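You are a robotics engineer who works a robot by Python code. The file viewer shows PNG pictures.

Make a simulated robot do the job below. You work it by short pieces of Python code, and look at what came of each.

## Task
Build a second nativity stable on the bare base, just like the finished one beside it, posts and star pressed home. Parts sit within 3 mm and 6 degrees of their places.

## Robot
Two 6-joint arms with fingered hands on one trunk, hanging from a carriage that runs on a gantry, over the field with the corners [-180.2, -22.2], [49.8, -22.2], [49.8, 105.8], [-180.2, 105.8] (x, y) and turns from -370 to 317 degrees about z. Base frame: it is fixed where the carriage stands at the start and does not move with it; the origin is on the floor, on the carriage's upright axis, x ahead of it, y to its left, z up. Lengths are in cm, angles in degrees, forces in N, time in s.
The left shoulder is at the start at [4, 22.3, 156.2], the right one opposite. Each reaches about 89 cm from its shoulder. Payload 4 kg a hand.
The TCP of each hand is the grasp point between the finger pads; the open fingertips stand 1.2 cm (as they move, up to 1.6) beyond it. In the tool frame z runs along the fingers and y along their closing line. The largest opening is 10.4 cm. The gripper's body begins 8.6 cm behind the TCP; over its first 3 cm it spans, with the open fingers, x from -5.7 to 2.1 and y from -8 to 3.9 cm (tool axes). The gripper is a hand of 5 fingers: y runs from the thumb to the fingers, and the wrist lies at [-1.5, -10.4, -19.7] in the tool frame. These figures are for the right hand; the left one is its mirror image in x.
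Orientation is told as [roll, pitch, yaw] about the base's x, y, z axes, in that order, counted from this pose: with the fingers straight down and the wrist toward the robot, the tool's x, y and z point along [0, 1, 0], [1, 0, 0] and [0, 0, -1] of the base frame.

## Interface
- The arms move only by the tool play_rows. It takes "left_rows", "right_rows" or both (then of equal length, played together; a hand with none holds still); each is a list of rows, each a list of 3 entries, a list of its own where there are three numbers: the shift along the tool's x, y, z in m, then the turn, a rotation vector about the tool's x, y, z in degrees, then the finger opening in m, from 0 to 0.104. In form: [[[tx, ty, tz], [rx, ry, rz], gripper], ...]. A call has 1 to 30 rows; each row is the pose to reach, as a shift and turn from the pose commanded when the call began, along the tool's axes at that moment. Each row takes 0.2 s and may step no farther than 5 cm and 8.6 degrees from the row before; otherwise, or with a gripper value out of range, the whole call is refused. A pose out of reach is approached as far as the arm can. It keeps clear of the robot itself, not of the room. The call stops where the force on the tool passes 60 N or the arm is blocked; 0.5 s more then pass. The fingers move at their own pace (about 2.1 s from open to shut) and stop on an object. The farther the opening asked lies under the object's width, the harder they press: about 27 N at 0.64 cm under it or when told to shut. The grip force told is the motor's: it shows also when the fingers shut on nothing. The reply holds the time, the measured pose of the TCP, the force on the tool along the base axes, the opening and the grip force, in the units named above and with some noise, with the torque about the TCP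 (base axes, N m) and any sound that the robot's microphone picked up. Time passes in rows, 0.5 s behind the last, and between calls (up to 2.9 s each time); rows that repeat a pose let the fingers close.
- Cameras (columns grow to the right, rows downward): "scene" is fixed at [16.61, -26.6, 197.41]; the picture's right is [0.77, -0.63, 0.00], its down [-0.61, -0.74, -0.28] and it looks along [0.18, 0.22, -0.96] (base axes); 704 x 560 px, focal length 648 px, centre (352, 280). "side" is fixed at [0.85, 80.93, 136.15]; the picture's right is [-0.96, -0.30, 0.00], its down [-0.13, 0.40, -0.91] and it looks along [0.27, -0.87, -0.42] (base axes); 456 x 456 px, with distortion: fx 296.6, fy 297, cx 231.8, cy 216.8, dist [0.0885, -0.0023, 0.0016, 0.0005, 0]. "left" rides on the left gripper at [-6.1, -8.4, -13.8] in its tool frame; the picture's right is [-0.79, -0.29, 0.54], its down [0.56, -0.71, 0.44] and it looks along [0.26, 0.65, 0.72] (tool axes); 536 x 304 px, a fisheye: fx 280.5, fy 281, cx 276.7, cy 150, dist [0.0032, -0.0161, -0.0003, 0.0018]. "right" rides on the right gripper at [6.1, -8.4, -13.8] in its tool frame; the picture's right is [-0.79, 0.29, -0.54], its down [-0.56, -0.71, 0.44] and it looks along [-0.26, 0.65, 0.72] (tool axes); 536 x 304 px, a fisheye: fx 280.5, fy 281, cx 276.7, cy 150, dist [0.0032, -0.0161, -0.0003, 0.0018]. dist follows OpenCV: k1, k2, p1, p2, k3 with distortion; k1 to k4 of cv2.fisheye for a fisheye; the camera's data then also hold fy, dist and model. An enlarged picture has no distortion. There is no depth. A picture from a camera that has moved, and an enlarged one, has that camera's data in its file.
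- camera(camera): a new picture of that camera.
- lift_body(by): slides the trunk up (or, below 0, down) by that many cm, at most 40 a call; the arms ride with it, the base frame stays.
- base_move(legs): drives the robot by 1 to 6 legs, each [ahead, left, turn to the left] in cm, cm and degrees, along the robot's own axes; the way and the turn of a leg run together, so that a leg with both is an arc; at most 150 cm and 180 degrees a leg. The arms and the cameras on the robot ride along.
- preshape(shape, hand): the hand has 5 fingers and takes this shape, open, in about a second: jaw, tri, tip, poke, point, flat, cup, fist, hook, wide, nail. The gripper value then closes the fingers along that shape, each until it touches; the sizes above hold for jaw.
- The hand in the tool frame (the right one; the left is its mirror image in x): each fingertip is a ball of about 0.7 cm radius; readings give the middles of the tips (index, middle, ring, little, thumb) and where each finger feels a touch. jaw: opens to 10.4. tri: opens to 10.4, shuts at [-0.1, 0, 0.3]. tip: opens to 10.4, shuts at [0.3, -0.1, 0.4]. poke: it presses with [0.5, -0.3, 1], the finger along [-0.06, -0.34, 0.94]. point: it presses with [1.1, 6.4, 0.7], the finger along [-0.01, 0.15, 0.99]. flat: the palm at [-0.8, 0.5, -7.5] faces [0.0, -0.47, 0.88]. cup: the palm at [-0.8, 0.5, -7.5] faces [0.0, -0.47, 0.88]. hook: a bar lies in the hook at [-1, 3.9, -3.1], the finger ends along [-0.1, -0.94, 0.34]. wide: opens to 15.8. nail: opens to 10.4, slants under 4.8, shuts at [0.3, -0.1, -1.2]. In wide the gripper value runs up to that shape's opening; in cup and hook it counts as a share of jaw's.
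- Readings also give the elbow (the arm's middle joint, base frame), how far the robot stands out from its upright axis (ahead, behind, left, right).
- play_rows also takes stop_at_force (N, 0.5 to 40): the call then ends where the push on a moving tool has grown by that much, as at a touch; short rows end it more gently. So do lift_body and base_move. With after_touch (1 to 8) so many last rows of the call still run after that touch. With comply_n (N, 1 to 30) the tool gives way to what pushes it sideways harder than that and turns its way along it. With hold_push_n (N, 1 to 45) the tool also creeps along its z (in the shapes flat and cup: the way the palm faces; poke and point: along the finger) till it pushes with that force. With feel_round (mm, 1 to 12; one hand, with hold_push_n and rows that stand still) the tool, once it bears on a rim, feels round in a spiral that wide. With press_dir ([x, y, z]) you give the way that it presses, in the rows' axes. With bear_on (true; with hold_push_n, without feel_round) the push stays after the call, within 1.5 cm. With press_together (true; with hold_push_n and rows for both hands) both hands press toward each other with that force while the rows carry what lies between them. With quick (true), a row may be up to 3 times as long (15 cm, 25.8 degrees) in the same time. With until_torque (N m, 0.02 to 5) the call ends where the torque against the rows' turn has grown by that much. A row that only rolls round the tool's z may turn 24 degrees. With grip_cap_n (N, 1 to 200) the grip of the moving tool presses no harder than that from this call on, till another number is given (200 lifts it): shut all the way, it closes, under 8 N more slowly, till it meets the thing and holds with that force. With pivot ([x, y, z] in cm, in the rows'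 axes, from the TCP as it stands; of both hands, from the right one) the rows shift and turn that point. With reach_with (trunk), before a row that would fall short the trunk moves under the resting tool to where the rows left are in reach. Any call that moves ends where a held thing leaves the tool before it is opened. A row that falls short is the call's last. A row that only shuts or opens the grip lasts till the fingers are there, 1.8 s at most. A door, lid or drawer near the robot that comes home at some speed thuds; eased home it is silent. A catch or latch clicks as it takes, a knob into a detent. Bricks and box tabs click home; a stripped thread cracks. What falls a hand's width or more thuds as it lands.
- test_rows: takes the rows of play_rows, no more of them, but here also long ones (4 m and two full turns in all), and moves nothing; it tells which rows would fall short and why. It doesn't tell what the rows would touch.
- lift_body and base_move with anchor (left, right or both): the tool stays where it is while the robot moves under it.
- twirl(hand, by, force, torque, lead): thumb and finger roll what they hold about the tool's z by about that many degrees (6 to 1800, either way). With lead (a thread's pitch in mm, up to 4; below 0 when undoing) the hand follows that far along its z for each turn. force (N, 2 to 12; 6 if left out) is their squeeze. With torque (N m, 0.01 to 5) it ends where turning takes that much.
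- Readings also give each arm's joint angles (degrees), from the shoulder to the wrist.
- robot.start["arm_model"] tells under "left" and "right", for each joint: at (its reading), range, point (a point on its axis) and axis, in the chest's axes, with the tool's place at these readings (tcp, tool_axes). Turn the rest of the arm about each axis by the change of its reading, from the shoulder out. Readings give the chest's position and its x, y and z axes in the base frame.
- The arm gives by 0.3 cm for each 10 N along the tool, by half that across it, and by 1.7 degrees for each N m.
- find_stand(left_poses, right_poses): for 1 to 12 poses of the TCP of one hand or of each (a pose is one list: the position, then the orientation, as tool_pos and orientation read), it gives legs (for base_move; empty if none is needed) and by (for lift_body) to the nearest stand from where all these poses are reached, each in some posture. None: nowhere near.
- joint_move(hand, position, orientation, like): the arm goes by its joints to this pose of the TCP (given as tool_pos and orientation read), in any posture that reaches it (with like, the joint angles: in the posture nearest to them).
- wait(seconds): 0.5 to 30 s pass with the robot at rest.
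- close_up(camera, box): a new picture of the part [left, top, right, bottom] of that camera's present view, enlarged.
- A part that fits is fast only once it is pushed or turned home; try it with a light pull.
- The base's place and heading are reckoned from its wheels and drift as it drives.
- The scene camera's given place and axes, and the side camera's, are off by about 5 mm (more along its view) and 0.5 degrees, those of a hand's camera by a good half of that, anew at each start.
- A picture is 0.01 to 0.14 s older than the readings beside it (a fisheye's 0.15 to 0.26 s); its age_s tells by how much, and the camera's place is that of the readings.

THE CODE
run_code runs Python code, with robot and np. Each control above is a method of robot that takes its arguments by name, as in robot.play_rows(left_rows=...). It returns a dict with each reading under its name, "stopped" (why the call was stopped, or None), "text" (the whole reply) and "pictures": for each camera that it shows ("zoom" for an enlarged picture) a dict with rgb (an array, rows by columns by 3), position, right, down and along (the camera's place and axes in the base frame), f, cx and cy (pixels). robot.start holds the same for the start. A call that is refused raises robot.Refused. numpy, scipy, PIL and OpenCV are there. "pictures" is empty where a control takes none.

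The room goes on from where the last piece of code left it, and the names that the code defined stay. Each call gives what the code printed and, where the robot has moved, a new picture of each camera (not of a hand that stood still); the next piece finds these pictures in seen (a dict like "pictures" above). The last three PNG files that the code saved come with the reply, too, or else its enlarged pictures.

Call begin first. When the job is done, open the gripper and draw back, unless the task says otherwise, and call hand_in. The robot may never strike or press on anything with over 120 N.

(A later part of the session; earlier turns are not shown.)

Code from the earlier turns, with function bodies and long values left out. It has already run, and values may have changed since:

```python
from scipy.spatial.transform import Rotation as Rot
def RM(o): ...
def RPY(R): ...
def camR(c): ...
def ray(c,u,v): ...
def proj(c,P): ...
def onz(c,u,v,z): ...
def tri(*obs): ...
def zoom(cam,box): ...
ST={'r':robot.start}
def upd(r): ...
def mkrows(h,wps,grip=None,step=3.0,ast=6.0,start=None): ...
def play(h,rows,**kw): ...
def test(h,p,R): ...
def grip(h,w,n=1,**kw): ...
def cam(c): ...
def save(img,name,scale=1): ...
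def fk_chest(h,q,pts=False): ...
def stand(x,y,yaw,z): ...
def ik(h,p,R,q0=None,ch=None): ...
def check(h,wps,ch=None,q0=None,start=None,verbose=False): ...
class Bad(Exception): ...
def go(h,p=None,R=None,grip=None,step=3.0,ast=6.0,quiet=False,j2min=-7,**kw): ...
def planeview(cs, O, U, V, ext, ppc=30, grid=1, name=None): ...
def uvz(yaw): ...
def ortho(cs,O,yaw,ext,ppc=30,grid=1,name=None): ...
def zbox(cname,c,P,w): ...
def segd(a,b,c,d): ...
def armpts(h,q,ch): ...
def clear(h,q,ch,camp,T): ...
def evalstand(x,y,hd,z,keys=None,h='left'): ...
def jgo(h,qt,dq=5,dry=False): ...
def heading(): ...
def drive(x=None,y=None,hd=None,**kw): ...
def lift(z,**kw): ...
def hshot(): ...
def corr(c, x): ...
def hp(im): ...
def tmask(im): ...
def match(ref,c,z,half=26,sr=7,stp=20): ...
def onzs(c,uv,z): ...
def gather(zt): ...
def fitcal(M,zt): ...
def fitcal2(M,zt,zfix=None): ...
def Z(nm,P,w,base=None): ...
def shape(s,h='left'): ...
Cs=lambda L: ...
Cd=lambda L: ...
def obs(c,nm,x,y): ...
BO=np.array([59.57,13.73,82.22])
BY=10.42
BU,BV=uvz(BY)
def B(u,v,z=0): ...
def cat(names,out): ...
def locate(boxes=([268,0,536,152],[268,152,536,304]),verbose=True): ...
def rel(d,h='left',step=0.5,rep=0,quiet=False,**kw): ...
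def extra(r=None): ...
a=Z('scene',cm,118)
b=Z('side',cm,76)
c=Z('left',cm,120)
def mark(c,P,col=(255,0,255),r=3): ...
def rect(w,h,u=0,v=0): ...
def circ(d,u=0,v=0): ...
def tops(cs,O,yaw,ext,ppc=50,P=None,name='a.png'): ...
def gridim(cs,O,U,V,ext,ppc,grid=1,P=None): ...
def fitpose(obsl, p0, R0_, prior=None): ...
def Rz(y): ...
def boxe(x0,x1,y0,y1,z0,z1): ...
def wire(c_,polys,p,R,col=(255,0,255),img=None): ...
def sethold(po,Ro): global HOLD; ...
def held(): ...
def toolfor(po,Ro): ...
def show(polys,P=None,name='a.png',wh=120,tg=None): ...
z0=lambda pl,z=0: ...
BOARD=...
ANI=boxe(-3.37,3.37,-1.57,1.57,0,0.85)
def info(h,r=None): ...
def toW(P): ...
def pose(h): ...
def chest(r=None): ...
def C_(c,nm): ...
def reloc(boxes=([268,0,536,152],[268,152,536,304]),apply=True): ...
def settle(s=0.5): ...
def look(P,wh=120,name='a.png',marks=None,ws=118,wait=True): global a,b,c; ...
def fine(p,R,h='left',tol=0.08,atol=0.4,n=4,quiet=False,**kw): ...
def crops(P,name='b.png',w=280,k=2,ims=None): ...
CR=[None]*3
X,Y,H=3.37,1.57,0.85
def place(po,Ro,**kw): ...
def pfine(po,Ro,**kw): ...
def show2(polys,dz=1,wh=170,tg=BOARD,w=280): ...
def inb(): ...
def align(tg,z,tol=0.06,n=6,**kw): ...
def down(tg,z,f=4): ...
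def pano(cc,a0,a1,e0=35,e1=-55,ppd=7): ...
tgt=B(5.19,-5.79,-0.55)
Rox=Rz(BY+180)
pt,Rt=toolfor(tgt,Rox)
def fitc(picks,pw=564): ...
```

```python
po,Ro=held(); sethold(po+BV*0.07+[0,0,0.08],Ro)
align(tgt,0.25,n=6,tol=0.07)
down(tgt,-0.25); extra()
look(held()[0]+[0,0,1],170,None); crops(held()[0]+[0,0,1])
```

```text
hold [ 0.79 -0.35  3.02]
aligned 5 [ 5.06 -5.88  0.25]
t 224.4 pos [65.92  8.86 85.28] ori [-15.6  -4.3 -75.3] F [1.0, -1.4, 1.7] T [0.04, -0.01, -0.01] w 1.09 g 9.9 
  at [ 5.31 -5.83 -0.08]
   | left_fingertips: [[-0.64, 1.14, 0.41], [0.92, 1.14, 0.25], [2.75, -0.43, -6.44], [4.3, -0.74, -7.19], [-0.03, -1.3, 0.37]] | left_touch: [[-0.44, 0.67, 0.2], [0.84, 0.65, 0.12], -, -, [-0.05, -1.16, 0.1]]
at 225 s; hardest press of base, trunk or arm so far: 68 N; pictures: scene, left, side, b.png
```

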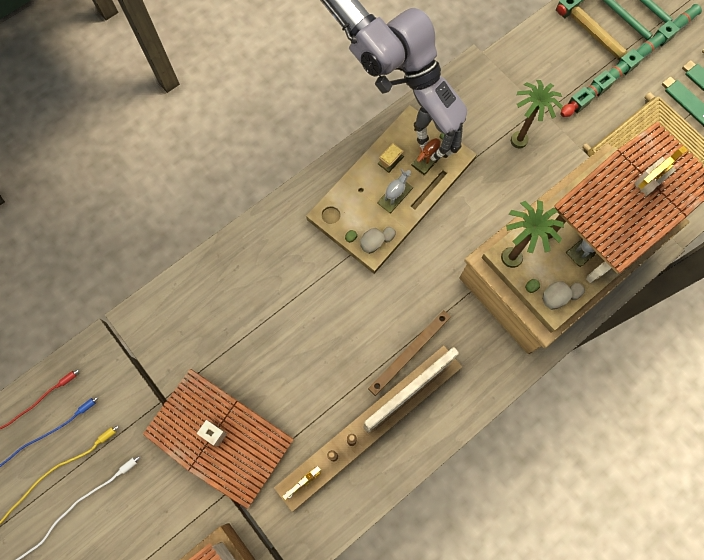

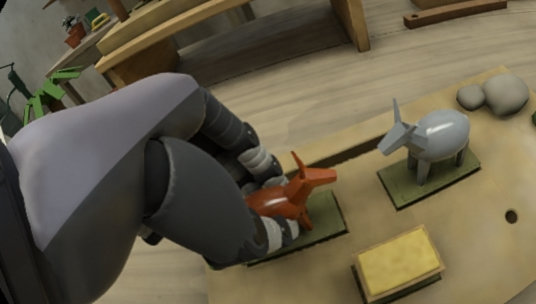

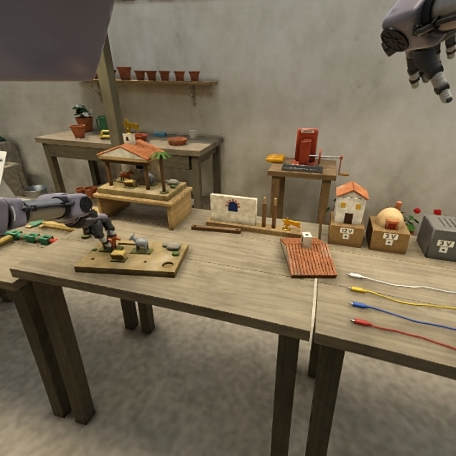

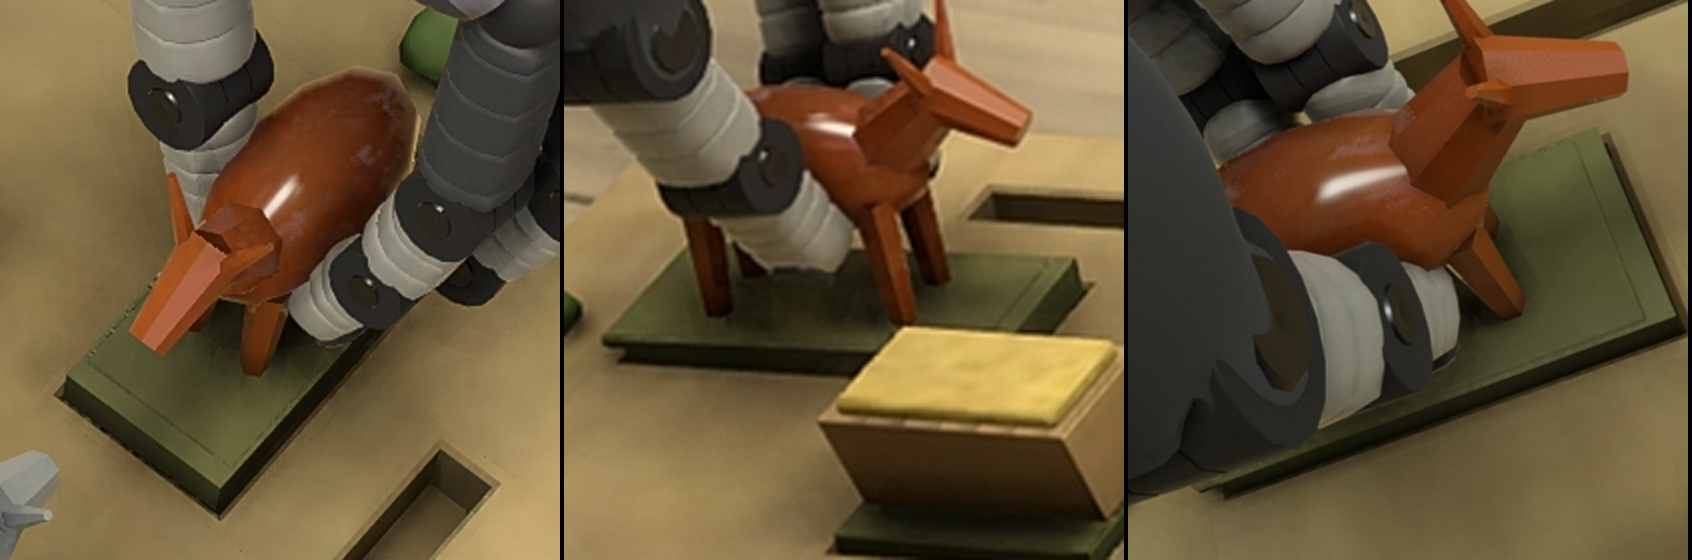

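```python
down(tgt,-0.5,f=4); settle(); extra()
look(held()[0]+[0,0,1],170,None,wait=False); crops(held()[0]+[0,0,1],name='c.png')
grip('left',5,n=2); extra()
rel(-pose('left')[1][:,2]*6,step=1.5); extra()
go('left',[66,10,100],[0,0,-80])
look(tgt+[0,0,2],170,None); crops(tgt+[0,0,1.5],ims=[wire(k,ANI,tgt,Rz(BY)) for k in(a,b,c)],name='a.png'); crops(tgt+[0,0,1.5])
```

```text
t 225.5 pos [65.94  8.94 84.92] ori [-15.6  -4.3 -75.2] F [-0.8, -2.2, 2.0] T [-0.03, 0.0, 0.0] w 1.09 g 10.2 
  at [ 5.34 -5.76 -0.44]
   | left_mean force: [-0.42, -2.55, 2.28] | left_fingertips: [[-0.64, 1.14, 0.41], [0.92, 1.14, 0.25], [2.75, -0.43, -6.44], [4.3, -0.74, -7.19], [-0.13, -1.29, 0.27]] | left_touch: [[-0.56, 0.69, 0.22], [0.99, 0.68, 0.2], -, -, [0.05, -1.14, -0.16]]
t 227.8 pos [65.77  9.04 84.89] ori [-15.6  -4.1 -75.3] F [-0.1, 0.3, 0.4] T [-0.01, -0.03, 0.02] w 4.94 g 0.1 
   | left_mean force: [-0.18, -0.69, 0.48] | left_fingertips: [[-0.77, 3.17, 0.41], [1.02, 3.19, 0.37], [2.64, -0.7, -5.62], [4.12, -0.97, -6.21], [0.0, -3.33, 0.38]]
t 229.1 pos [67.18 10.09 90.43] ori [-15.6  -4.1 -75.3] F [0.5, -0.6, -0.3] T [-0.03, 0.0, -0.02] w 4.94 g 0.0 
   | left_fingertips: [[-0.77, 3.17, 0.41], [1.02, 3.19, 0.37], [2.64, -0.7, -5.62], [4.12, -0.97, -6.21], [0.0, -3.33, 0.38]]
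t 230.4 pos [ 66.12   9.78 100.22] ori [  0.1   0.2 -80. ] F [-0.5, -0.1, -0.6] T [-0.01, -0.01, 0.03] w 4.94 g 0.0
at 231 s; hardest press of base, trunk or arm so far: 68 N; pictures: scene, left, side, c.png, a.png, b.png
```

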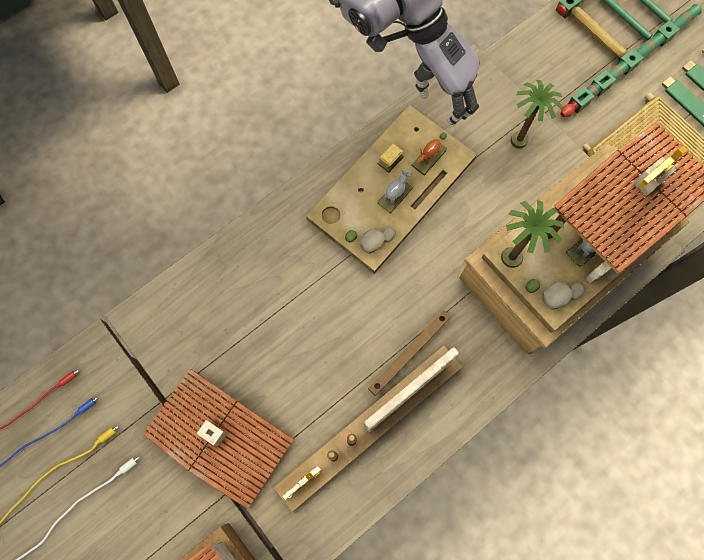

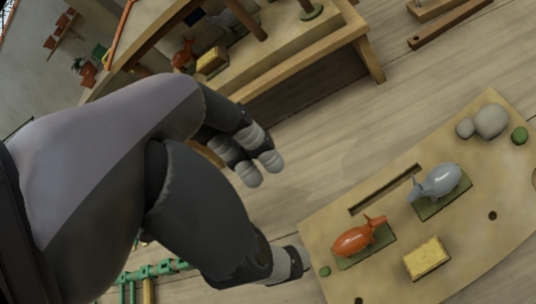

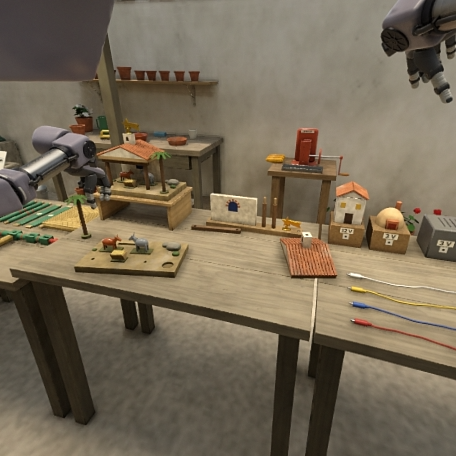

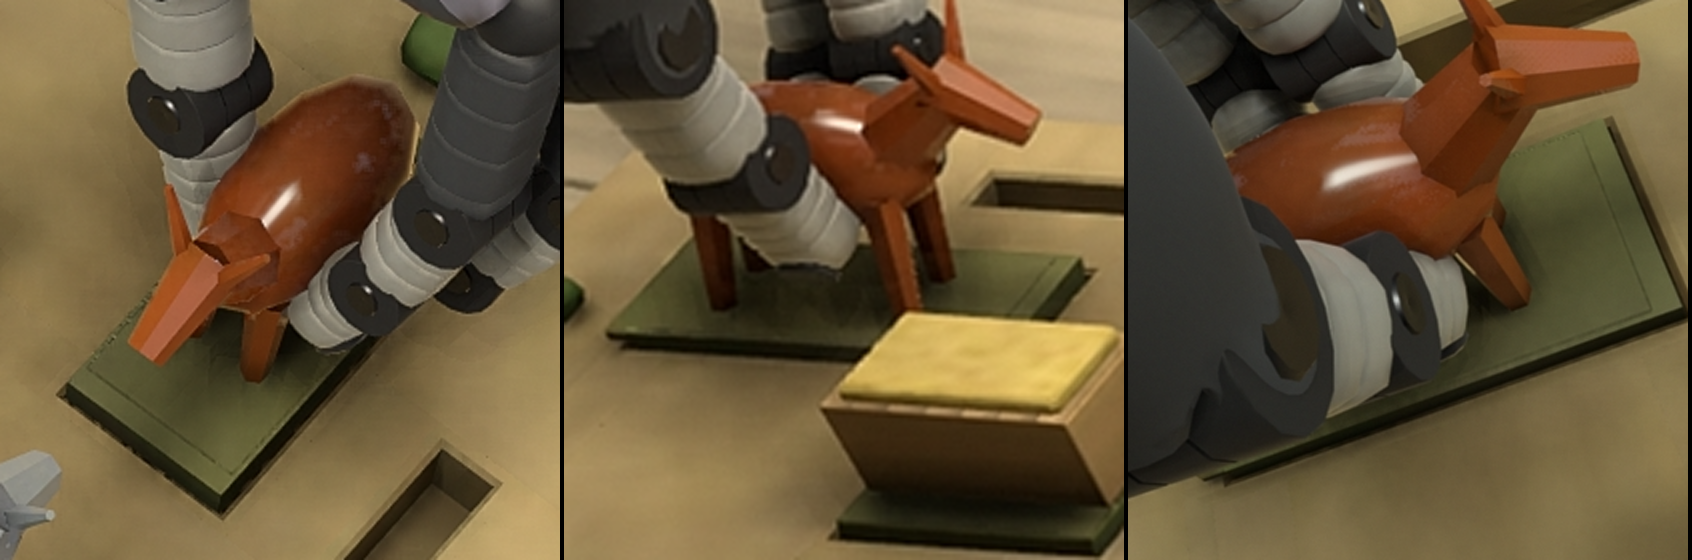

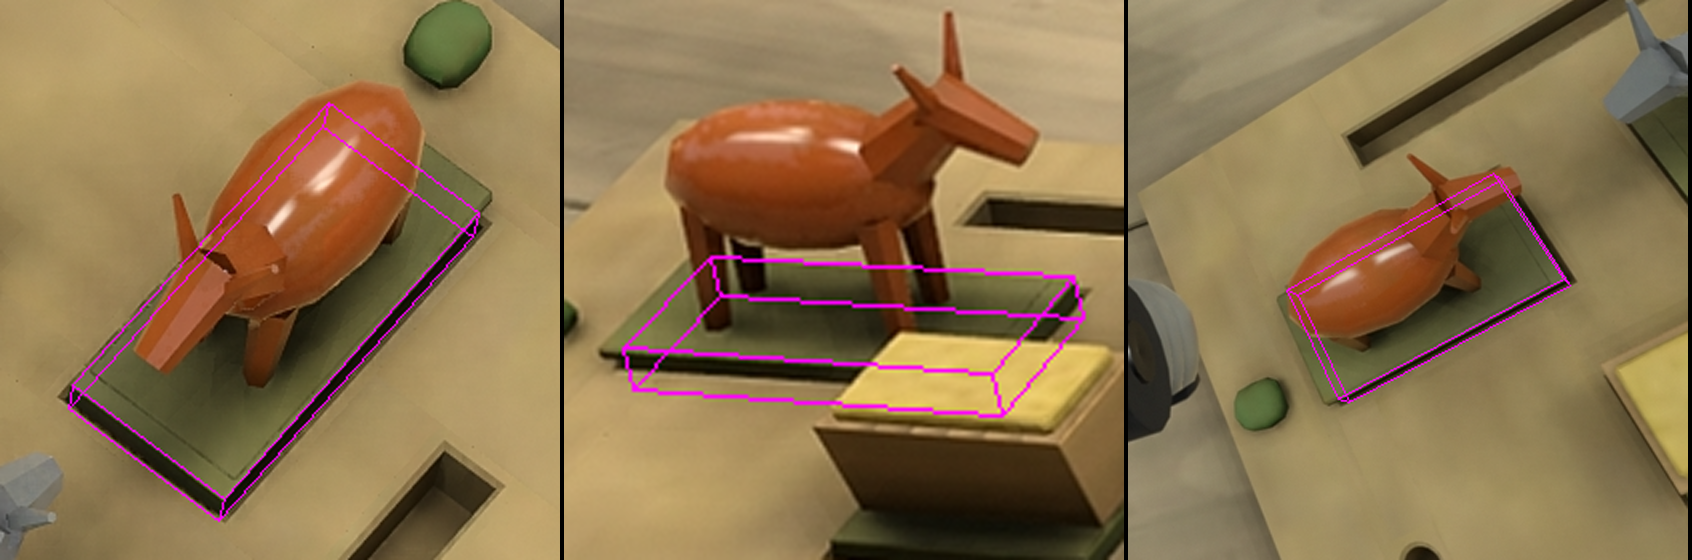

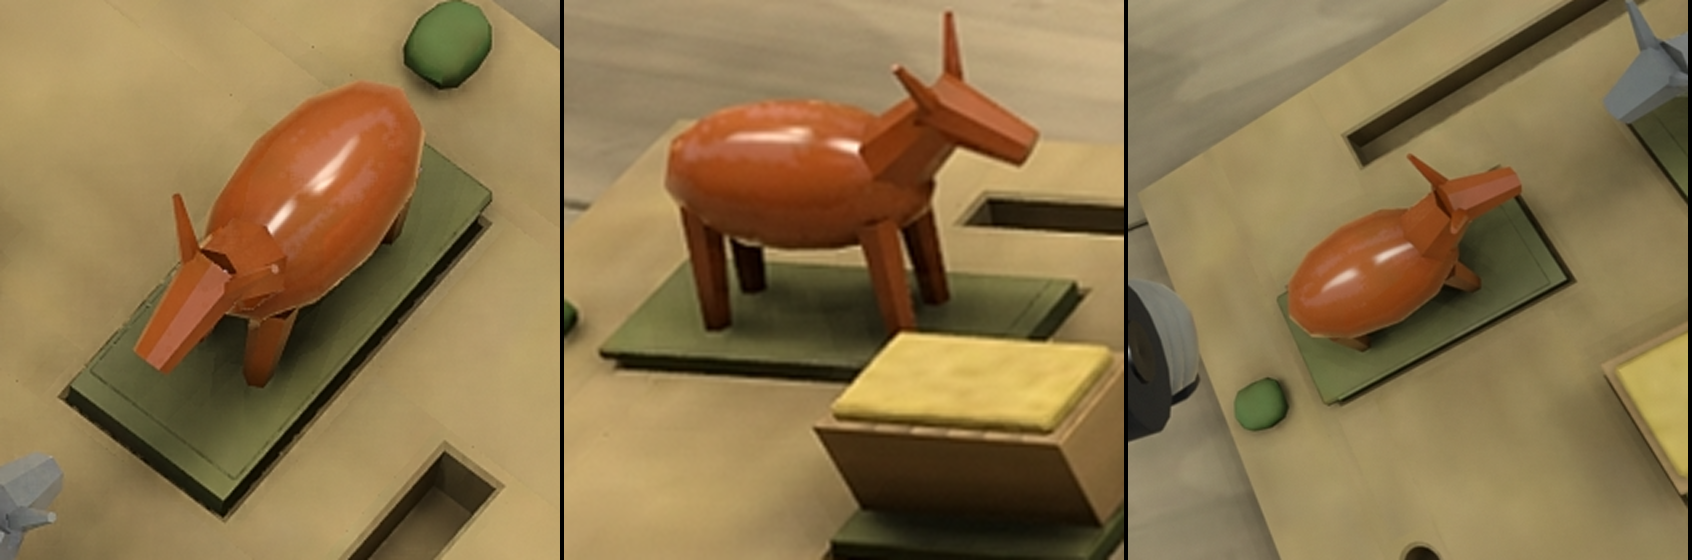

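```python
rackZ=[Z('scene',P,118) for P in ([12,-22,88],[24,-21,88],[34,-20,88],[42,-19,86])]
rackS=[Z('side',P,76) for P in ([12,-22,88],[40,-20,88],[28,-22,88])]
ortho(rackZ,[0,0,93.6],0,[13,45,-27,-19],ppc=45,name='a.png')
planeview(rackS,[0,-22.4,0],[-1,0,0],[0,0,1],[-45,-4,79,96],ppc=36,name='b.png')
ortho(rackZ,[0,0,81.45],0,[26,50,-22,-14],ppc=55,name='c.png')
```

```text
at 231 s; hardest press of base, trunk or arm so far: 68 N; pictures: a.png, b.png, c.png
```

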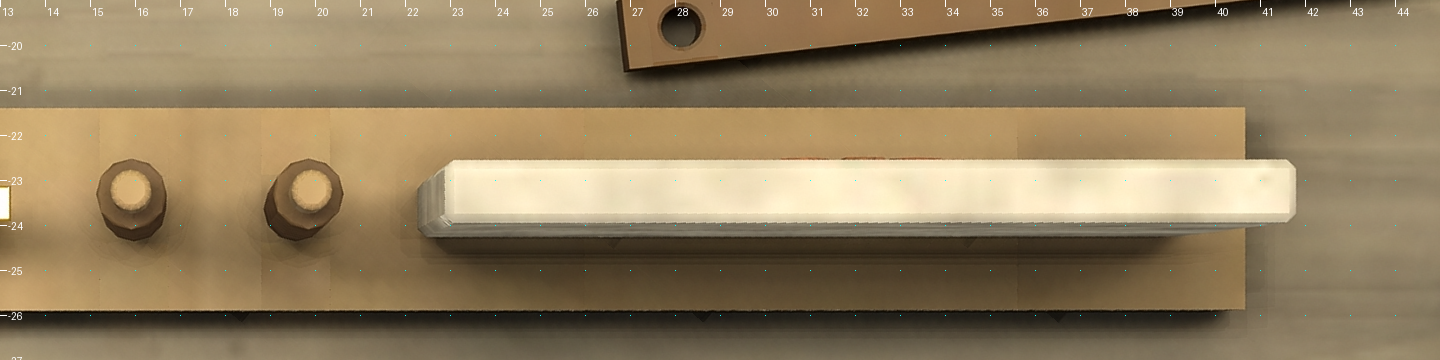

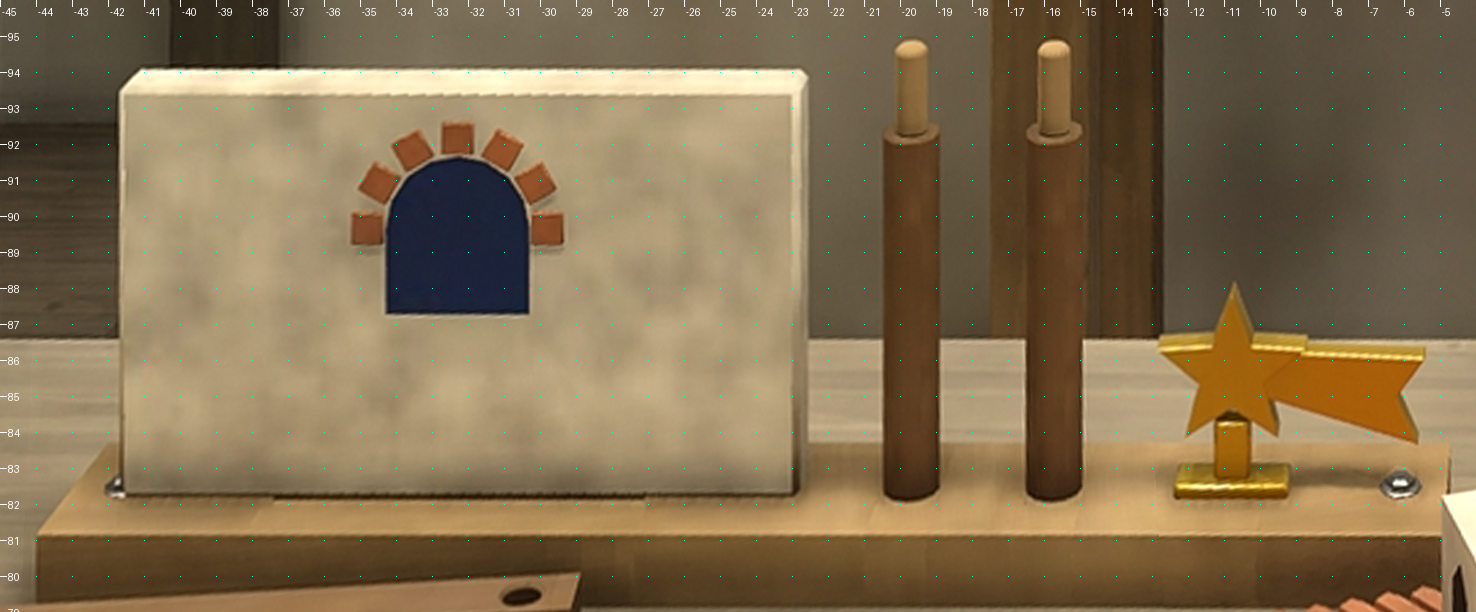

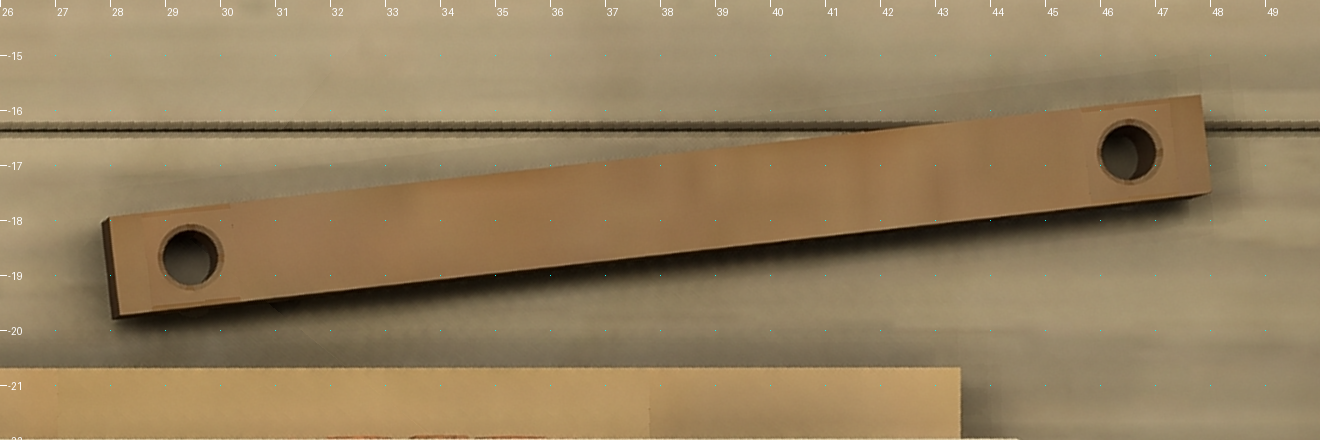

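```python
go('left',[64,9,104],[0,0,-90])
drive(15,50); drive(3,28)
WL=np.array([32.33,-23.22,82.25])
WALL=boxe(-9.48,9.48,-0.7,0.7,0,11.35)
gp=WL+[-0.15,0,9.6]; go_=[0,0,-90]
grip('left',4.2)
go('left',gp+[0,0,5.5],go_,step=2); settle(); reloc(apply=False)
look(WL+[0,0,8],name=None,wh=200,ws=150)
cat([wire(k,WALL,WL,Rz(0)) for k in(a,b,c)],'a.png')
```

```text
t 231.7 pos [ 63.97   9.07 104.06] ori [  0.1  -0.3 -90. ] F [0.1, -0.5, 0.3] T [0.03, 0.0, 0.01] w 4.94 g 0.1 
drive [14.35, 49.76, -88.5] [14.31, 49.88, 149.86] -88.55 [42.85, 0.01, 103.97] [0.0, -0.3, -89.9] None
drive [3.06, 27.66, -88.3] [2.9, 27.68, 149.85] -88.12 [31.82, -21.82, 103.9] [0.0, -0.4, -89.4] None
t 237.4 pos [ 31.87 -21.78 103.9 ] ori [  0.   -0.4 -89.4] F [-0.4, -1.1, -1.1] T [0.0, -0.03, -0.01] w 4.28 g 0.2 
t 238.6 pos [ 32.47 -23.36  97.38] ori [ -0.1  -0.1 -90. ] F [0.0, 1.0, 0.5] T [0.01, -0.02, 0.0] w 4.28 g 0.2 
reloc n 27 true-rep [ 0.16 -0.01 -0.03  0.03  0.33 -0.1 ] sd [0.08 0.11 0.09 0.36 0.24 0.05] med 0.005
at 240 s; hardest press of base, trunk or arm so far: 68 N; pictures: scene, right, left, side, a.png
```

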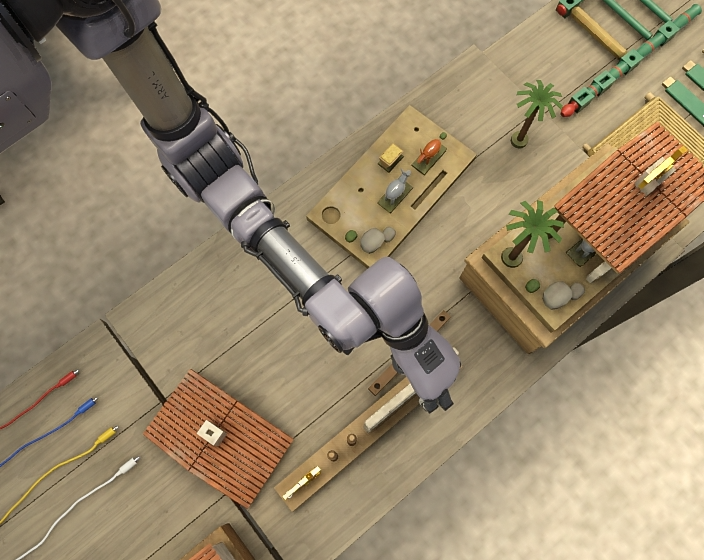

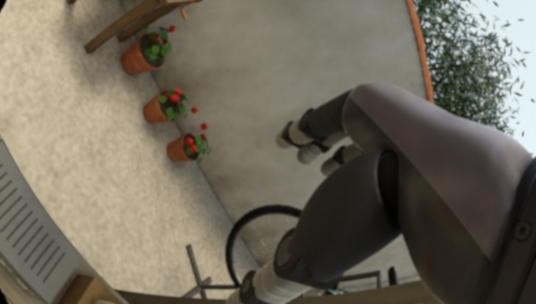

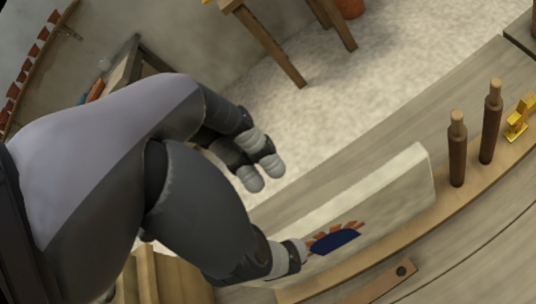

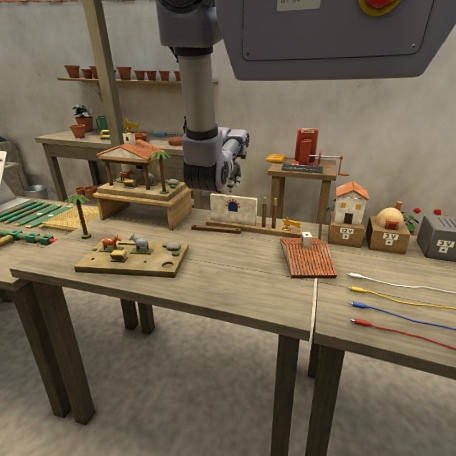

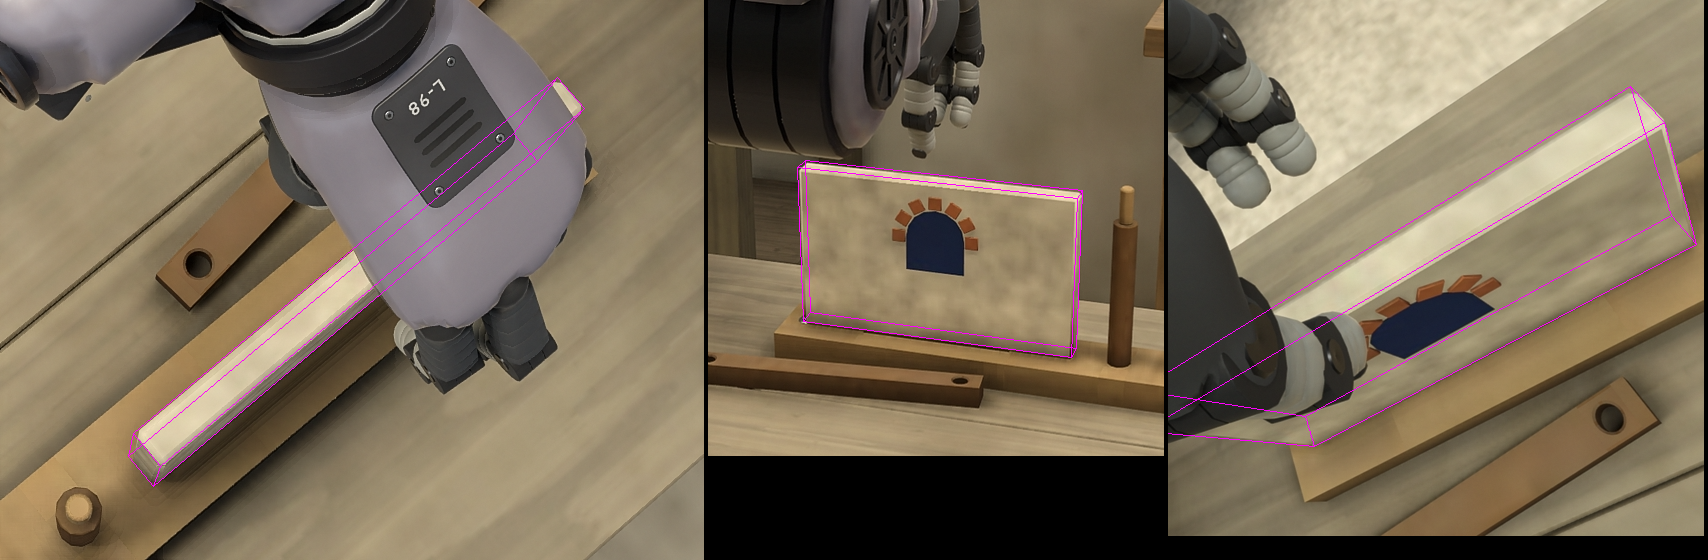

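```python
gp=WL+[-0.15,-0.08,9.7]
go('left',gp+[0,0,1],go_,step=1.5,stop_at_force=4)
fine(gp,go_,tol=0.1,n=5); extra()
grip('left',0,n=2,grip_cap_n=18); settle(); extra()
sethold(WL,Rz(0))
rel([0,0,0.8],step=0.4,stop_at_force=12); extra()
if not ST['r']['stopped']: rel([0,0,2.2],step=1.1,stop_at_force=12); extra()
look(held()[0]+[0,0,5],name=None,wh=240,ws=150); po,Ro=held()
cat([wire(k,WALL,po,Ro) for k in(a,b,c)],'a.png'); cat([k['rgb'] for k in(a,b,c)],'b.png')
```

```text
t 241.8 pos [ 32.08 -23.18  92.97] ori [ -0.1  -0.1 -90. ] F [-0.4, -0.1, 0.3] T [-0.02, 0.01, 0.01] w 4.28 g 0.1 
t 244.6 pos [ 32.43 -23.34  92.21] ori [ -0.1  -0.2 -90. ] F [-0.1, 0.0, -0.3] T [0.01, 0.06, 0.0] w 4.28 g 0.2 
   | left_fingertips: [[-0.8, 2.75, 0.37], [1.08, 2.79, 0.4], [2.59, -0.72, -5.54], [4.12, -0.97, -6.21], [0.01, -2.9, 0.29]]
t 246.7 pos [ 32.4  -23.31  92.17] ori [ -0.1  -0.1 -90. ] F [0.6, -0.3, 0.0] T [-0.06, 0.01, -0.03] w 0.97 g 18.4 
   | left_mean force: [-0.13, -0.32, -0.05] | left_fingertips: [[-0.63, 0.82, 0.38], [1.02, 0.87, 0.27], [2.66, -0.74, -6.19], [4.1, -1.03, -6.68], [0.02, -1.5, 0.3]] | left_touch: [[-0.62, 0.31, 0.47], [1.0, 0.4, 0.27], -, -, [-0.04, -0.97, 0.3]]
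hold [-0.05 -0.13  9.93]
t 248.1 pos [ 32.04 -23.16  93.  ] ori [ -0.1  -0.2 -90. ] F [0.0, -0.1, -2.0] T [0.02, 0.0, -0.02] w 0.78 g 17.9 
   | left_fingertips: [[-0.63, 0.82, 0.38], [1.02, 0.87, 0.27], [2.66, -0.54, -6.46], [4.31, -0.73, -7.02], [0.02, -1.5, 0.3]] | left_touch: [[-0.62, 0.4, 0.44], [0.99, 0.4, 0.35], -, -, [0.03, -0.97, 0.29]]
t 249.4 pos [ 32.21 -23.34  95.23] ori [  0.2   0.3 -90.2] F [0.0, -0.4, -2.6] T [-0.02, -0.01, -0.02] w 0.78 g 18.1 
   | left_fingertips: [[-0.63, 0.82, 0.38], [1.02, 0.87, 0.27], [2.66, -0.54, -6.46], [4.31, -0.73, -7.02], [0.02, -1.5, 0.3]] | left_touch: [[-0.61, 0.42, 0.4], [1.04, 0.42, 0.35], -, -, [0.04, -0.96, 0.36]]
at 250 s; hardest press of base, trunk or arm so far: 68 N; pictures: scene, left, side, a.png, b.png
```

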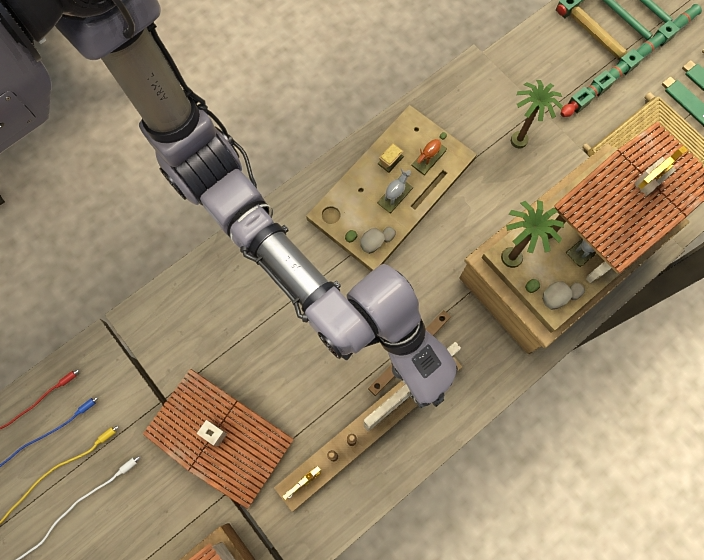

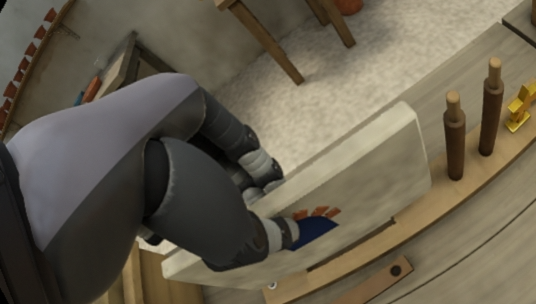

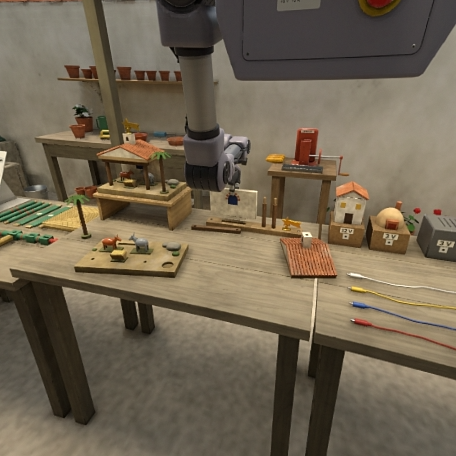

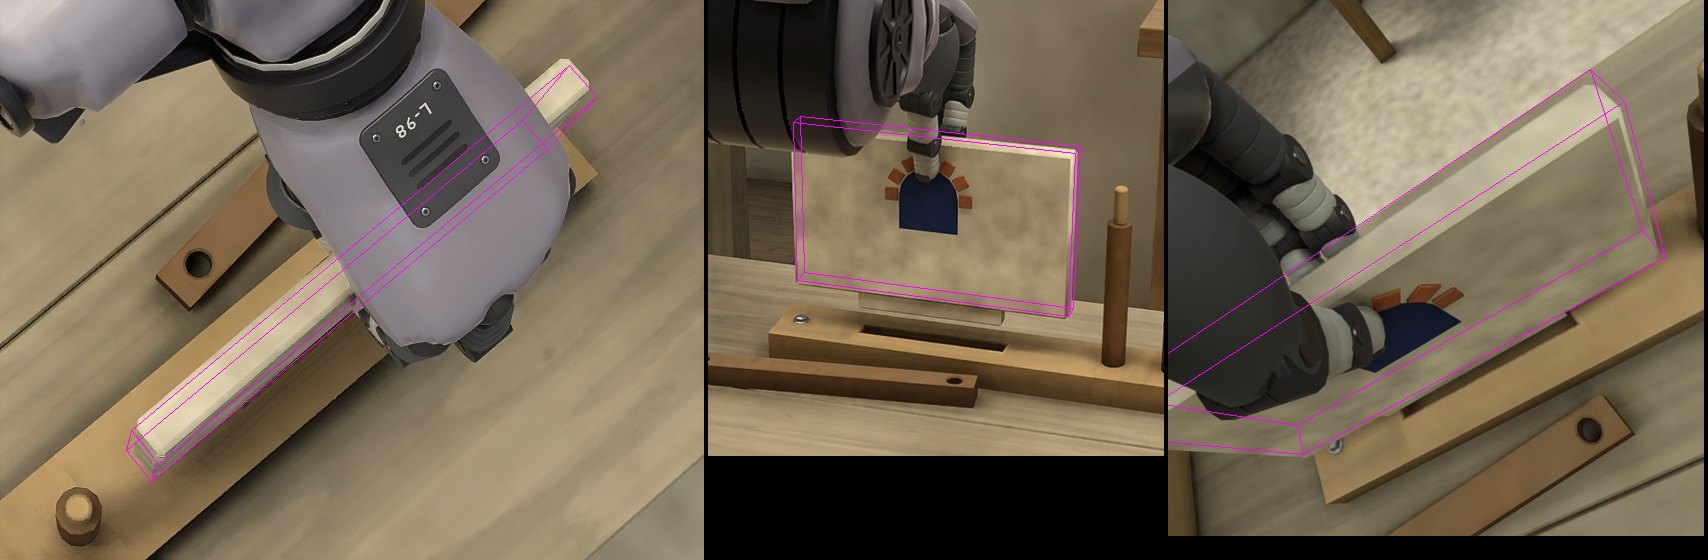

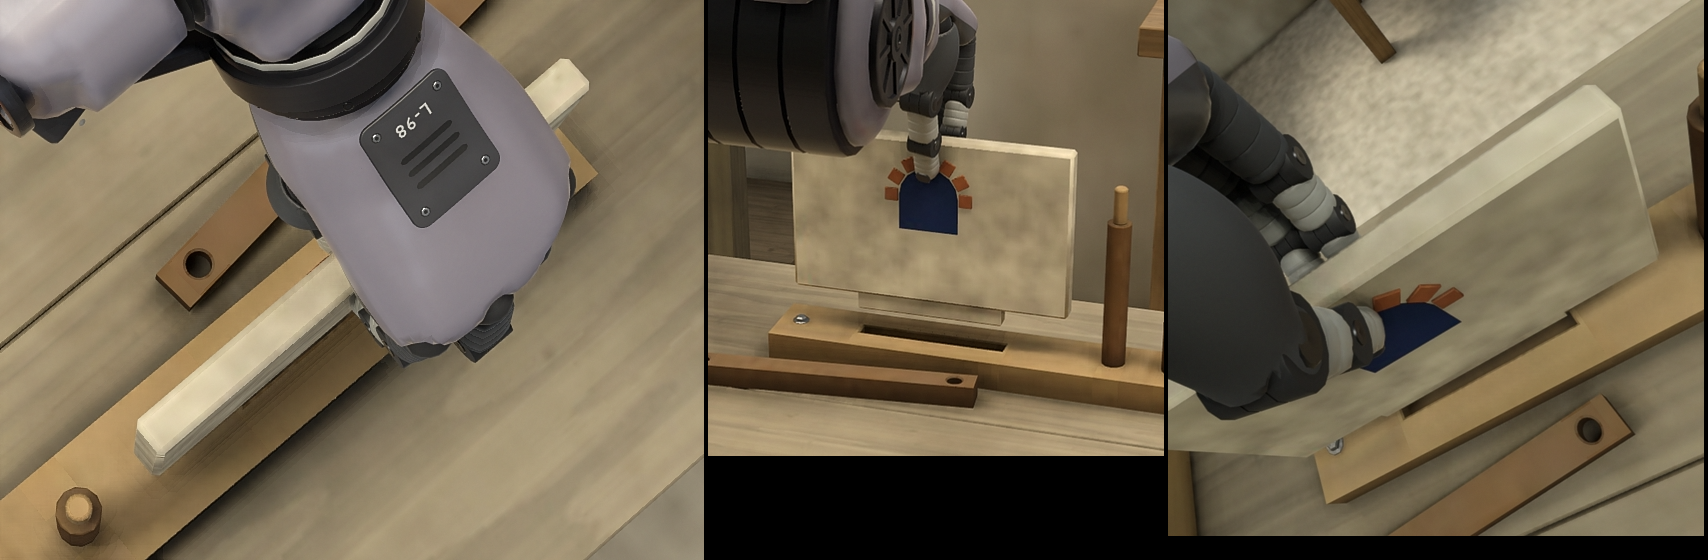

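```python
go('left',[32.5,-23,104],None,step=2)
drive(3,53); drive(31,55)
tgt=B(0,-10.0,0)
WALL=boxe(-9.48,9.48,-0.7,0.7,0,11.35)+boxe(-4.95,4.95,-0.45,0.45,-1.2,0)
place(tgt+[0,0,10.5],Rz(BY),step=2,ast=3)
place(tgt+[0,0,3],Rz(BY),step=1.5); extra()
def wide(polys,P,name='a.png',ws=150,wh=260):
    look(P,name=None,wh=wh,ws=ws); po,Ro=held()
    cat([wire(k,BOARD,BO,Rz(BY),(0,255,255),wire(k,polys,po,Ro)) for k in(a,b,c)],name); cat([k['rgb'] for k in(a,b,c)],'b.png')
    print('held at',inb().round(2),Rot.from_matrix(Rz(BY).T@Ro).as_euler('xyz',degrees=True).round(1))
wide(WALL,held()[0]+[0,0,4])
```

```text
t 251.3 pos [ 32.5  -23.11 104.  ] ori [  0.2   0.2 -90.2] F [-0.7, 1.1, -2.5] T [-0.02, -0.03, -0.02] w 0.78 g 18.6 
drive [3.26, 53.27, -88.4] [3.05, 53.25, 149.82] -88.46 [32.42, 2.14, 103.85] [0.2, 0.3, -90.4] None
drive [31.41, 54.63, -88.4] [31.54, 54.87, 149.85] -88.38 [60.83, 3.98, 103.81] [0.2, 0.3, -90.3] None
t 257.6 pos [ 61.55   3.57 102.59] ori [  0.1  -0.3 -79.7] F [-0.6, 0.2, -2.1] T [0.02, -0.02, -0.02] w 0.69 g 18.4 
t 258.9 pos [61.1   3.98 95.27] ori [  0.2  -0.2 -79.7] F [-0.1, 0.3, -1.2] T [0.0, 0.01, -0.01] w 0.69 g 17.5 
   | left_fingertips: [[-0.62, 0.88, 0.44], [1.0, 0.85, 0.38], [2.69, -0.36, -6.54], [4.31, -0.74, -7.13], [-0.01, -1.51, 0.29]] | left_touch: [[-0.58, 0.46, 0.45], [0.94, 0.35, 0.37], -, -, [-0.01, -0.94, 0.32]]
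held at [-0.24 -9.77  3.11] [-0.1 -0.2 -0.1]
at 259 s; hardest press of base, trunk or arm so far: 68 N; pictures: scene, right, left, side, a.png, b.png
```

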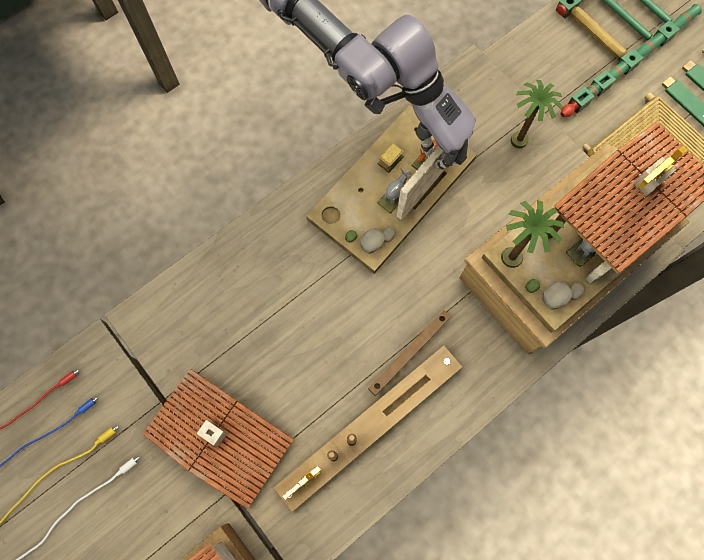

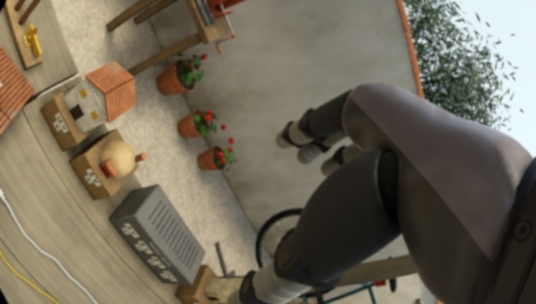

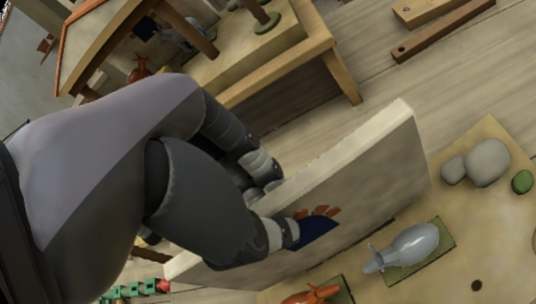

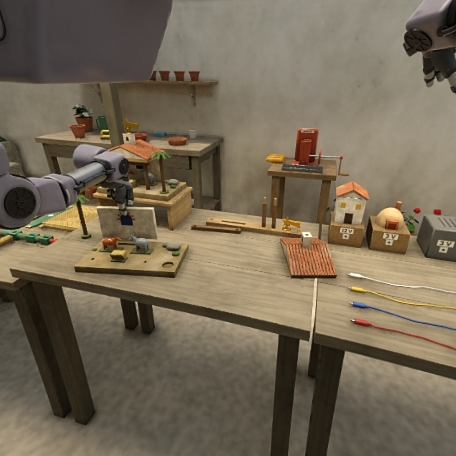

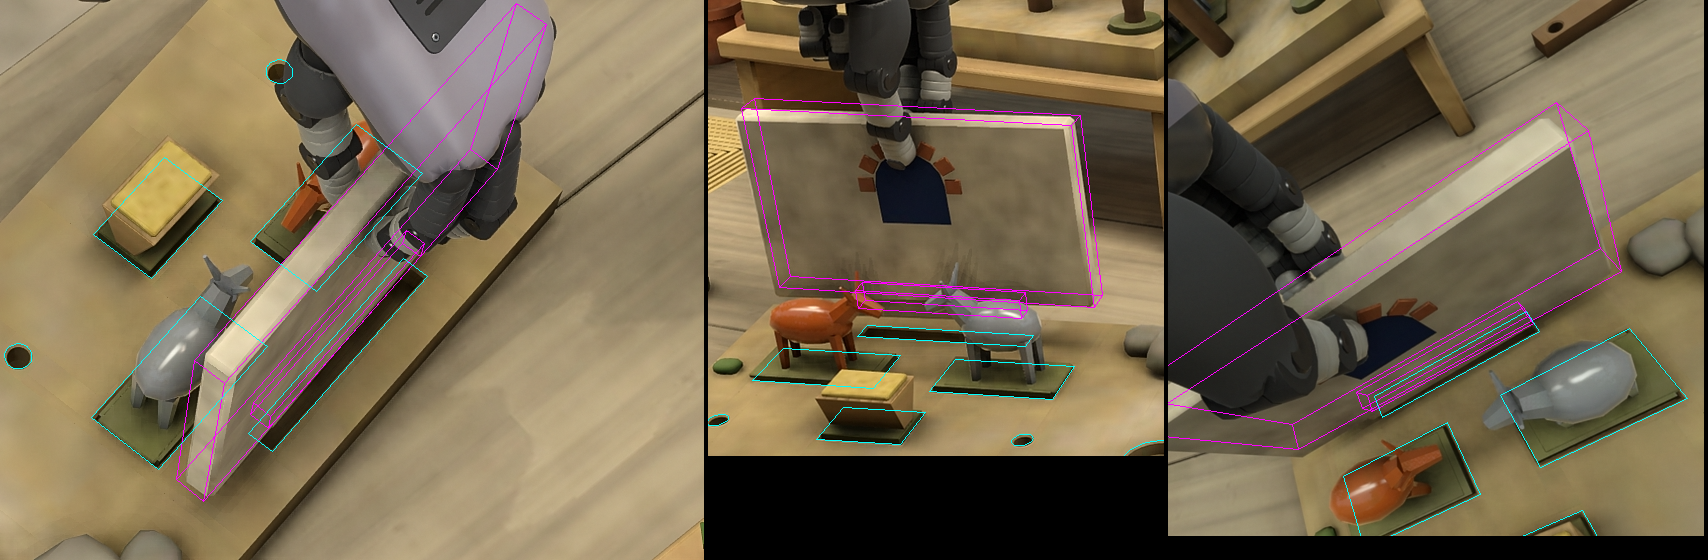

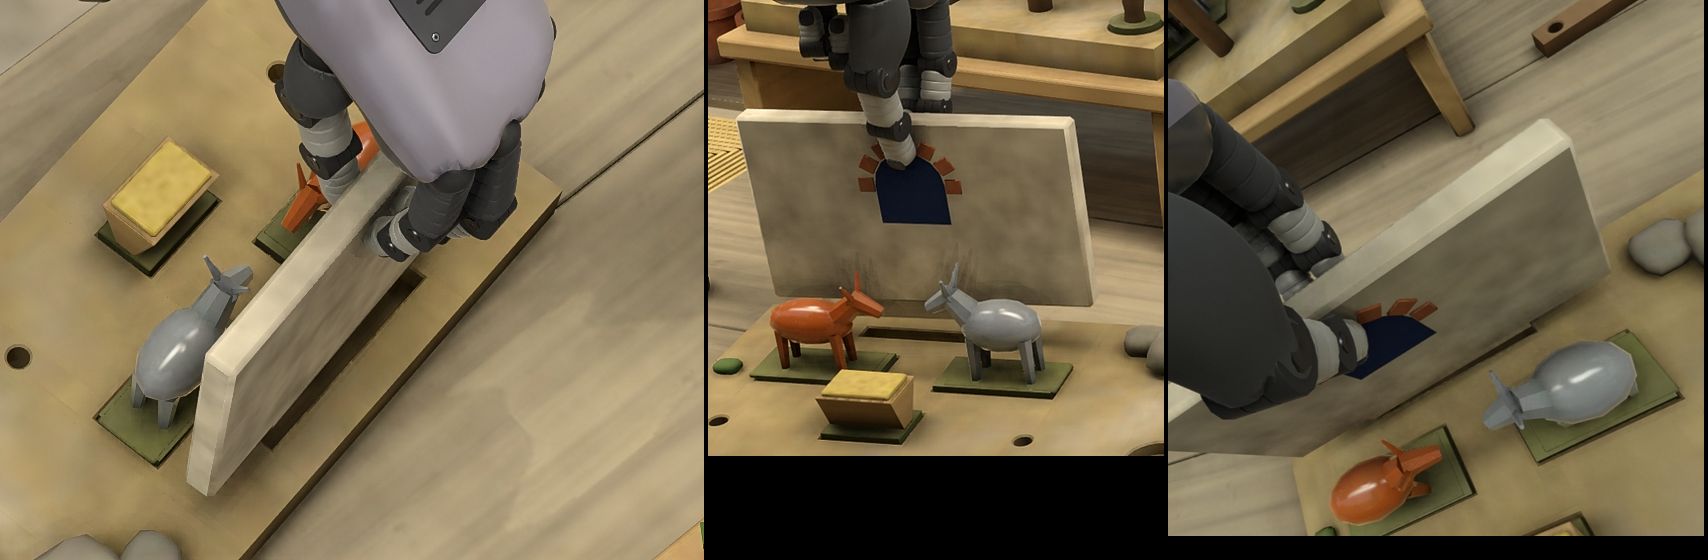

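```python
def fitw(picks):
    po,Ro=held(); L=[]
    for m,u,v in picks:
        L.append((a,m,u,v) if u<706 else (b,m,u-708,v) if u<1166 else (c,m,u-1168,v))
    po,Ro=fitpose(L,po,Ro); sethold(po,Ro)
    print('in board',(Rz(BY).T@(po-BO)).round(2),Rot.from_matrix(Rz(BY).T@Ro).as_euler('xyz',degrees=True).round(1))
fitw([((1.98,.72,5.0),883,222),((-1.98,.72,5.0),952,225),((9.42,.66,11.25),738,119),((-9.42,.66,11.25),1066,126),((-9.42,.66,0.03),1086,307),
((-9.43,.63,11.28),206,358),((-9.43,-.63,11.28),232,377),((-9.43,.65,0.03),187,482),((-9.43,-.65,0.03),208,497),
((-1.98,.72,5.0),1436,333),((1.98,.72,5.0),1361,379),((-9.43,.66,0.03),1609,273),((9.43,.66,0.03),1294,457)])
place(tgt+[0,0,1.9],Rz(BY),step=1.5,ast=2); align(tgt,1.6,n=5,tol=0.07)
wide(WALL,held()[0]+[0,0,3],ws=118)
```

```text
fit res [0.03 0.09 0.22 0.12 0.18 0.04 0.05 0.18 0.16 0.06 0.06 0.06 0.22]
obj [61.42  4.19 85.14] [-0.4 -0.  11.7]
hold [ 0.28 -0.2  10.12]
in board [ 0.09 -9.71  2.92] [-0.4 -0.   1.2]
t 260.1 pos [61.18  3.87 94.19] ori [ -0.2   0.2 -80.7] F [0.3, 1.1, -0.8] T [-0.02, 0.0, -0.02] w 0.69 g 18.1 
aligned 2 [ 0.05 -9.99  1.59]
held at [  0.06 -10.     1.59] [0.1 0.3 0.2]
at 261 s; hardest press of base, trunk or arm so far: 68 N; pictures: scene, left, side, a.png, b.png
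```

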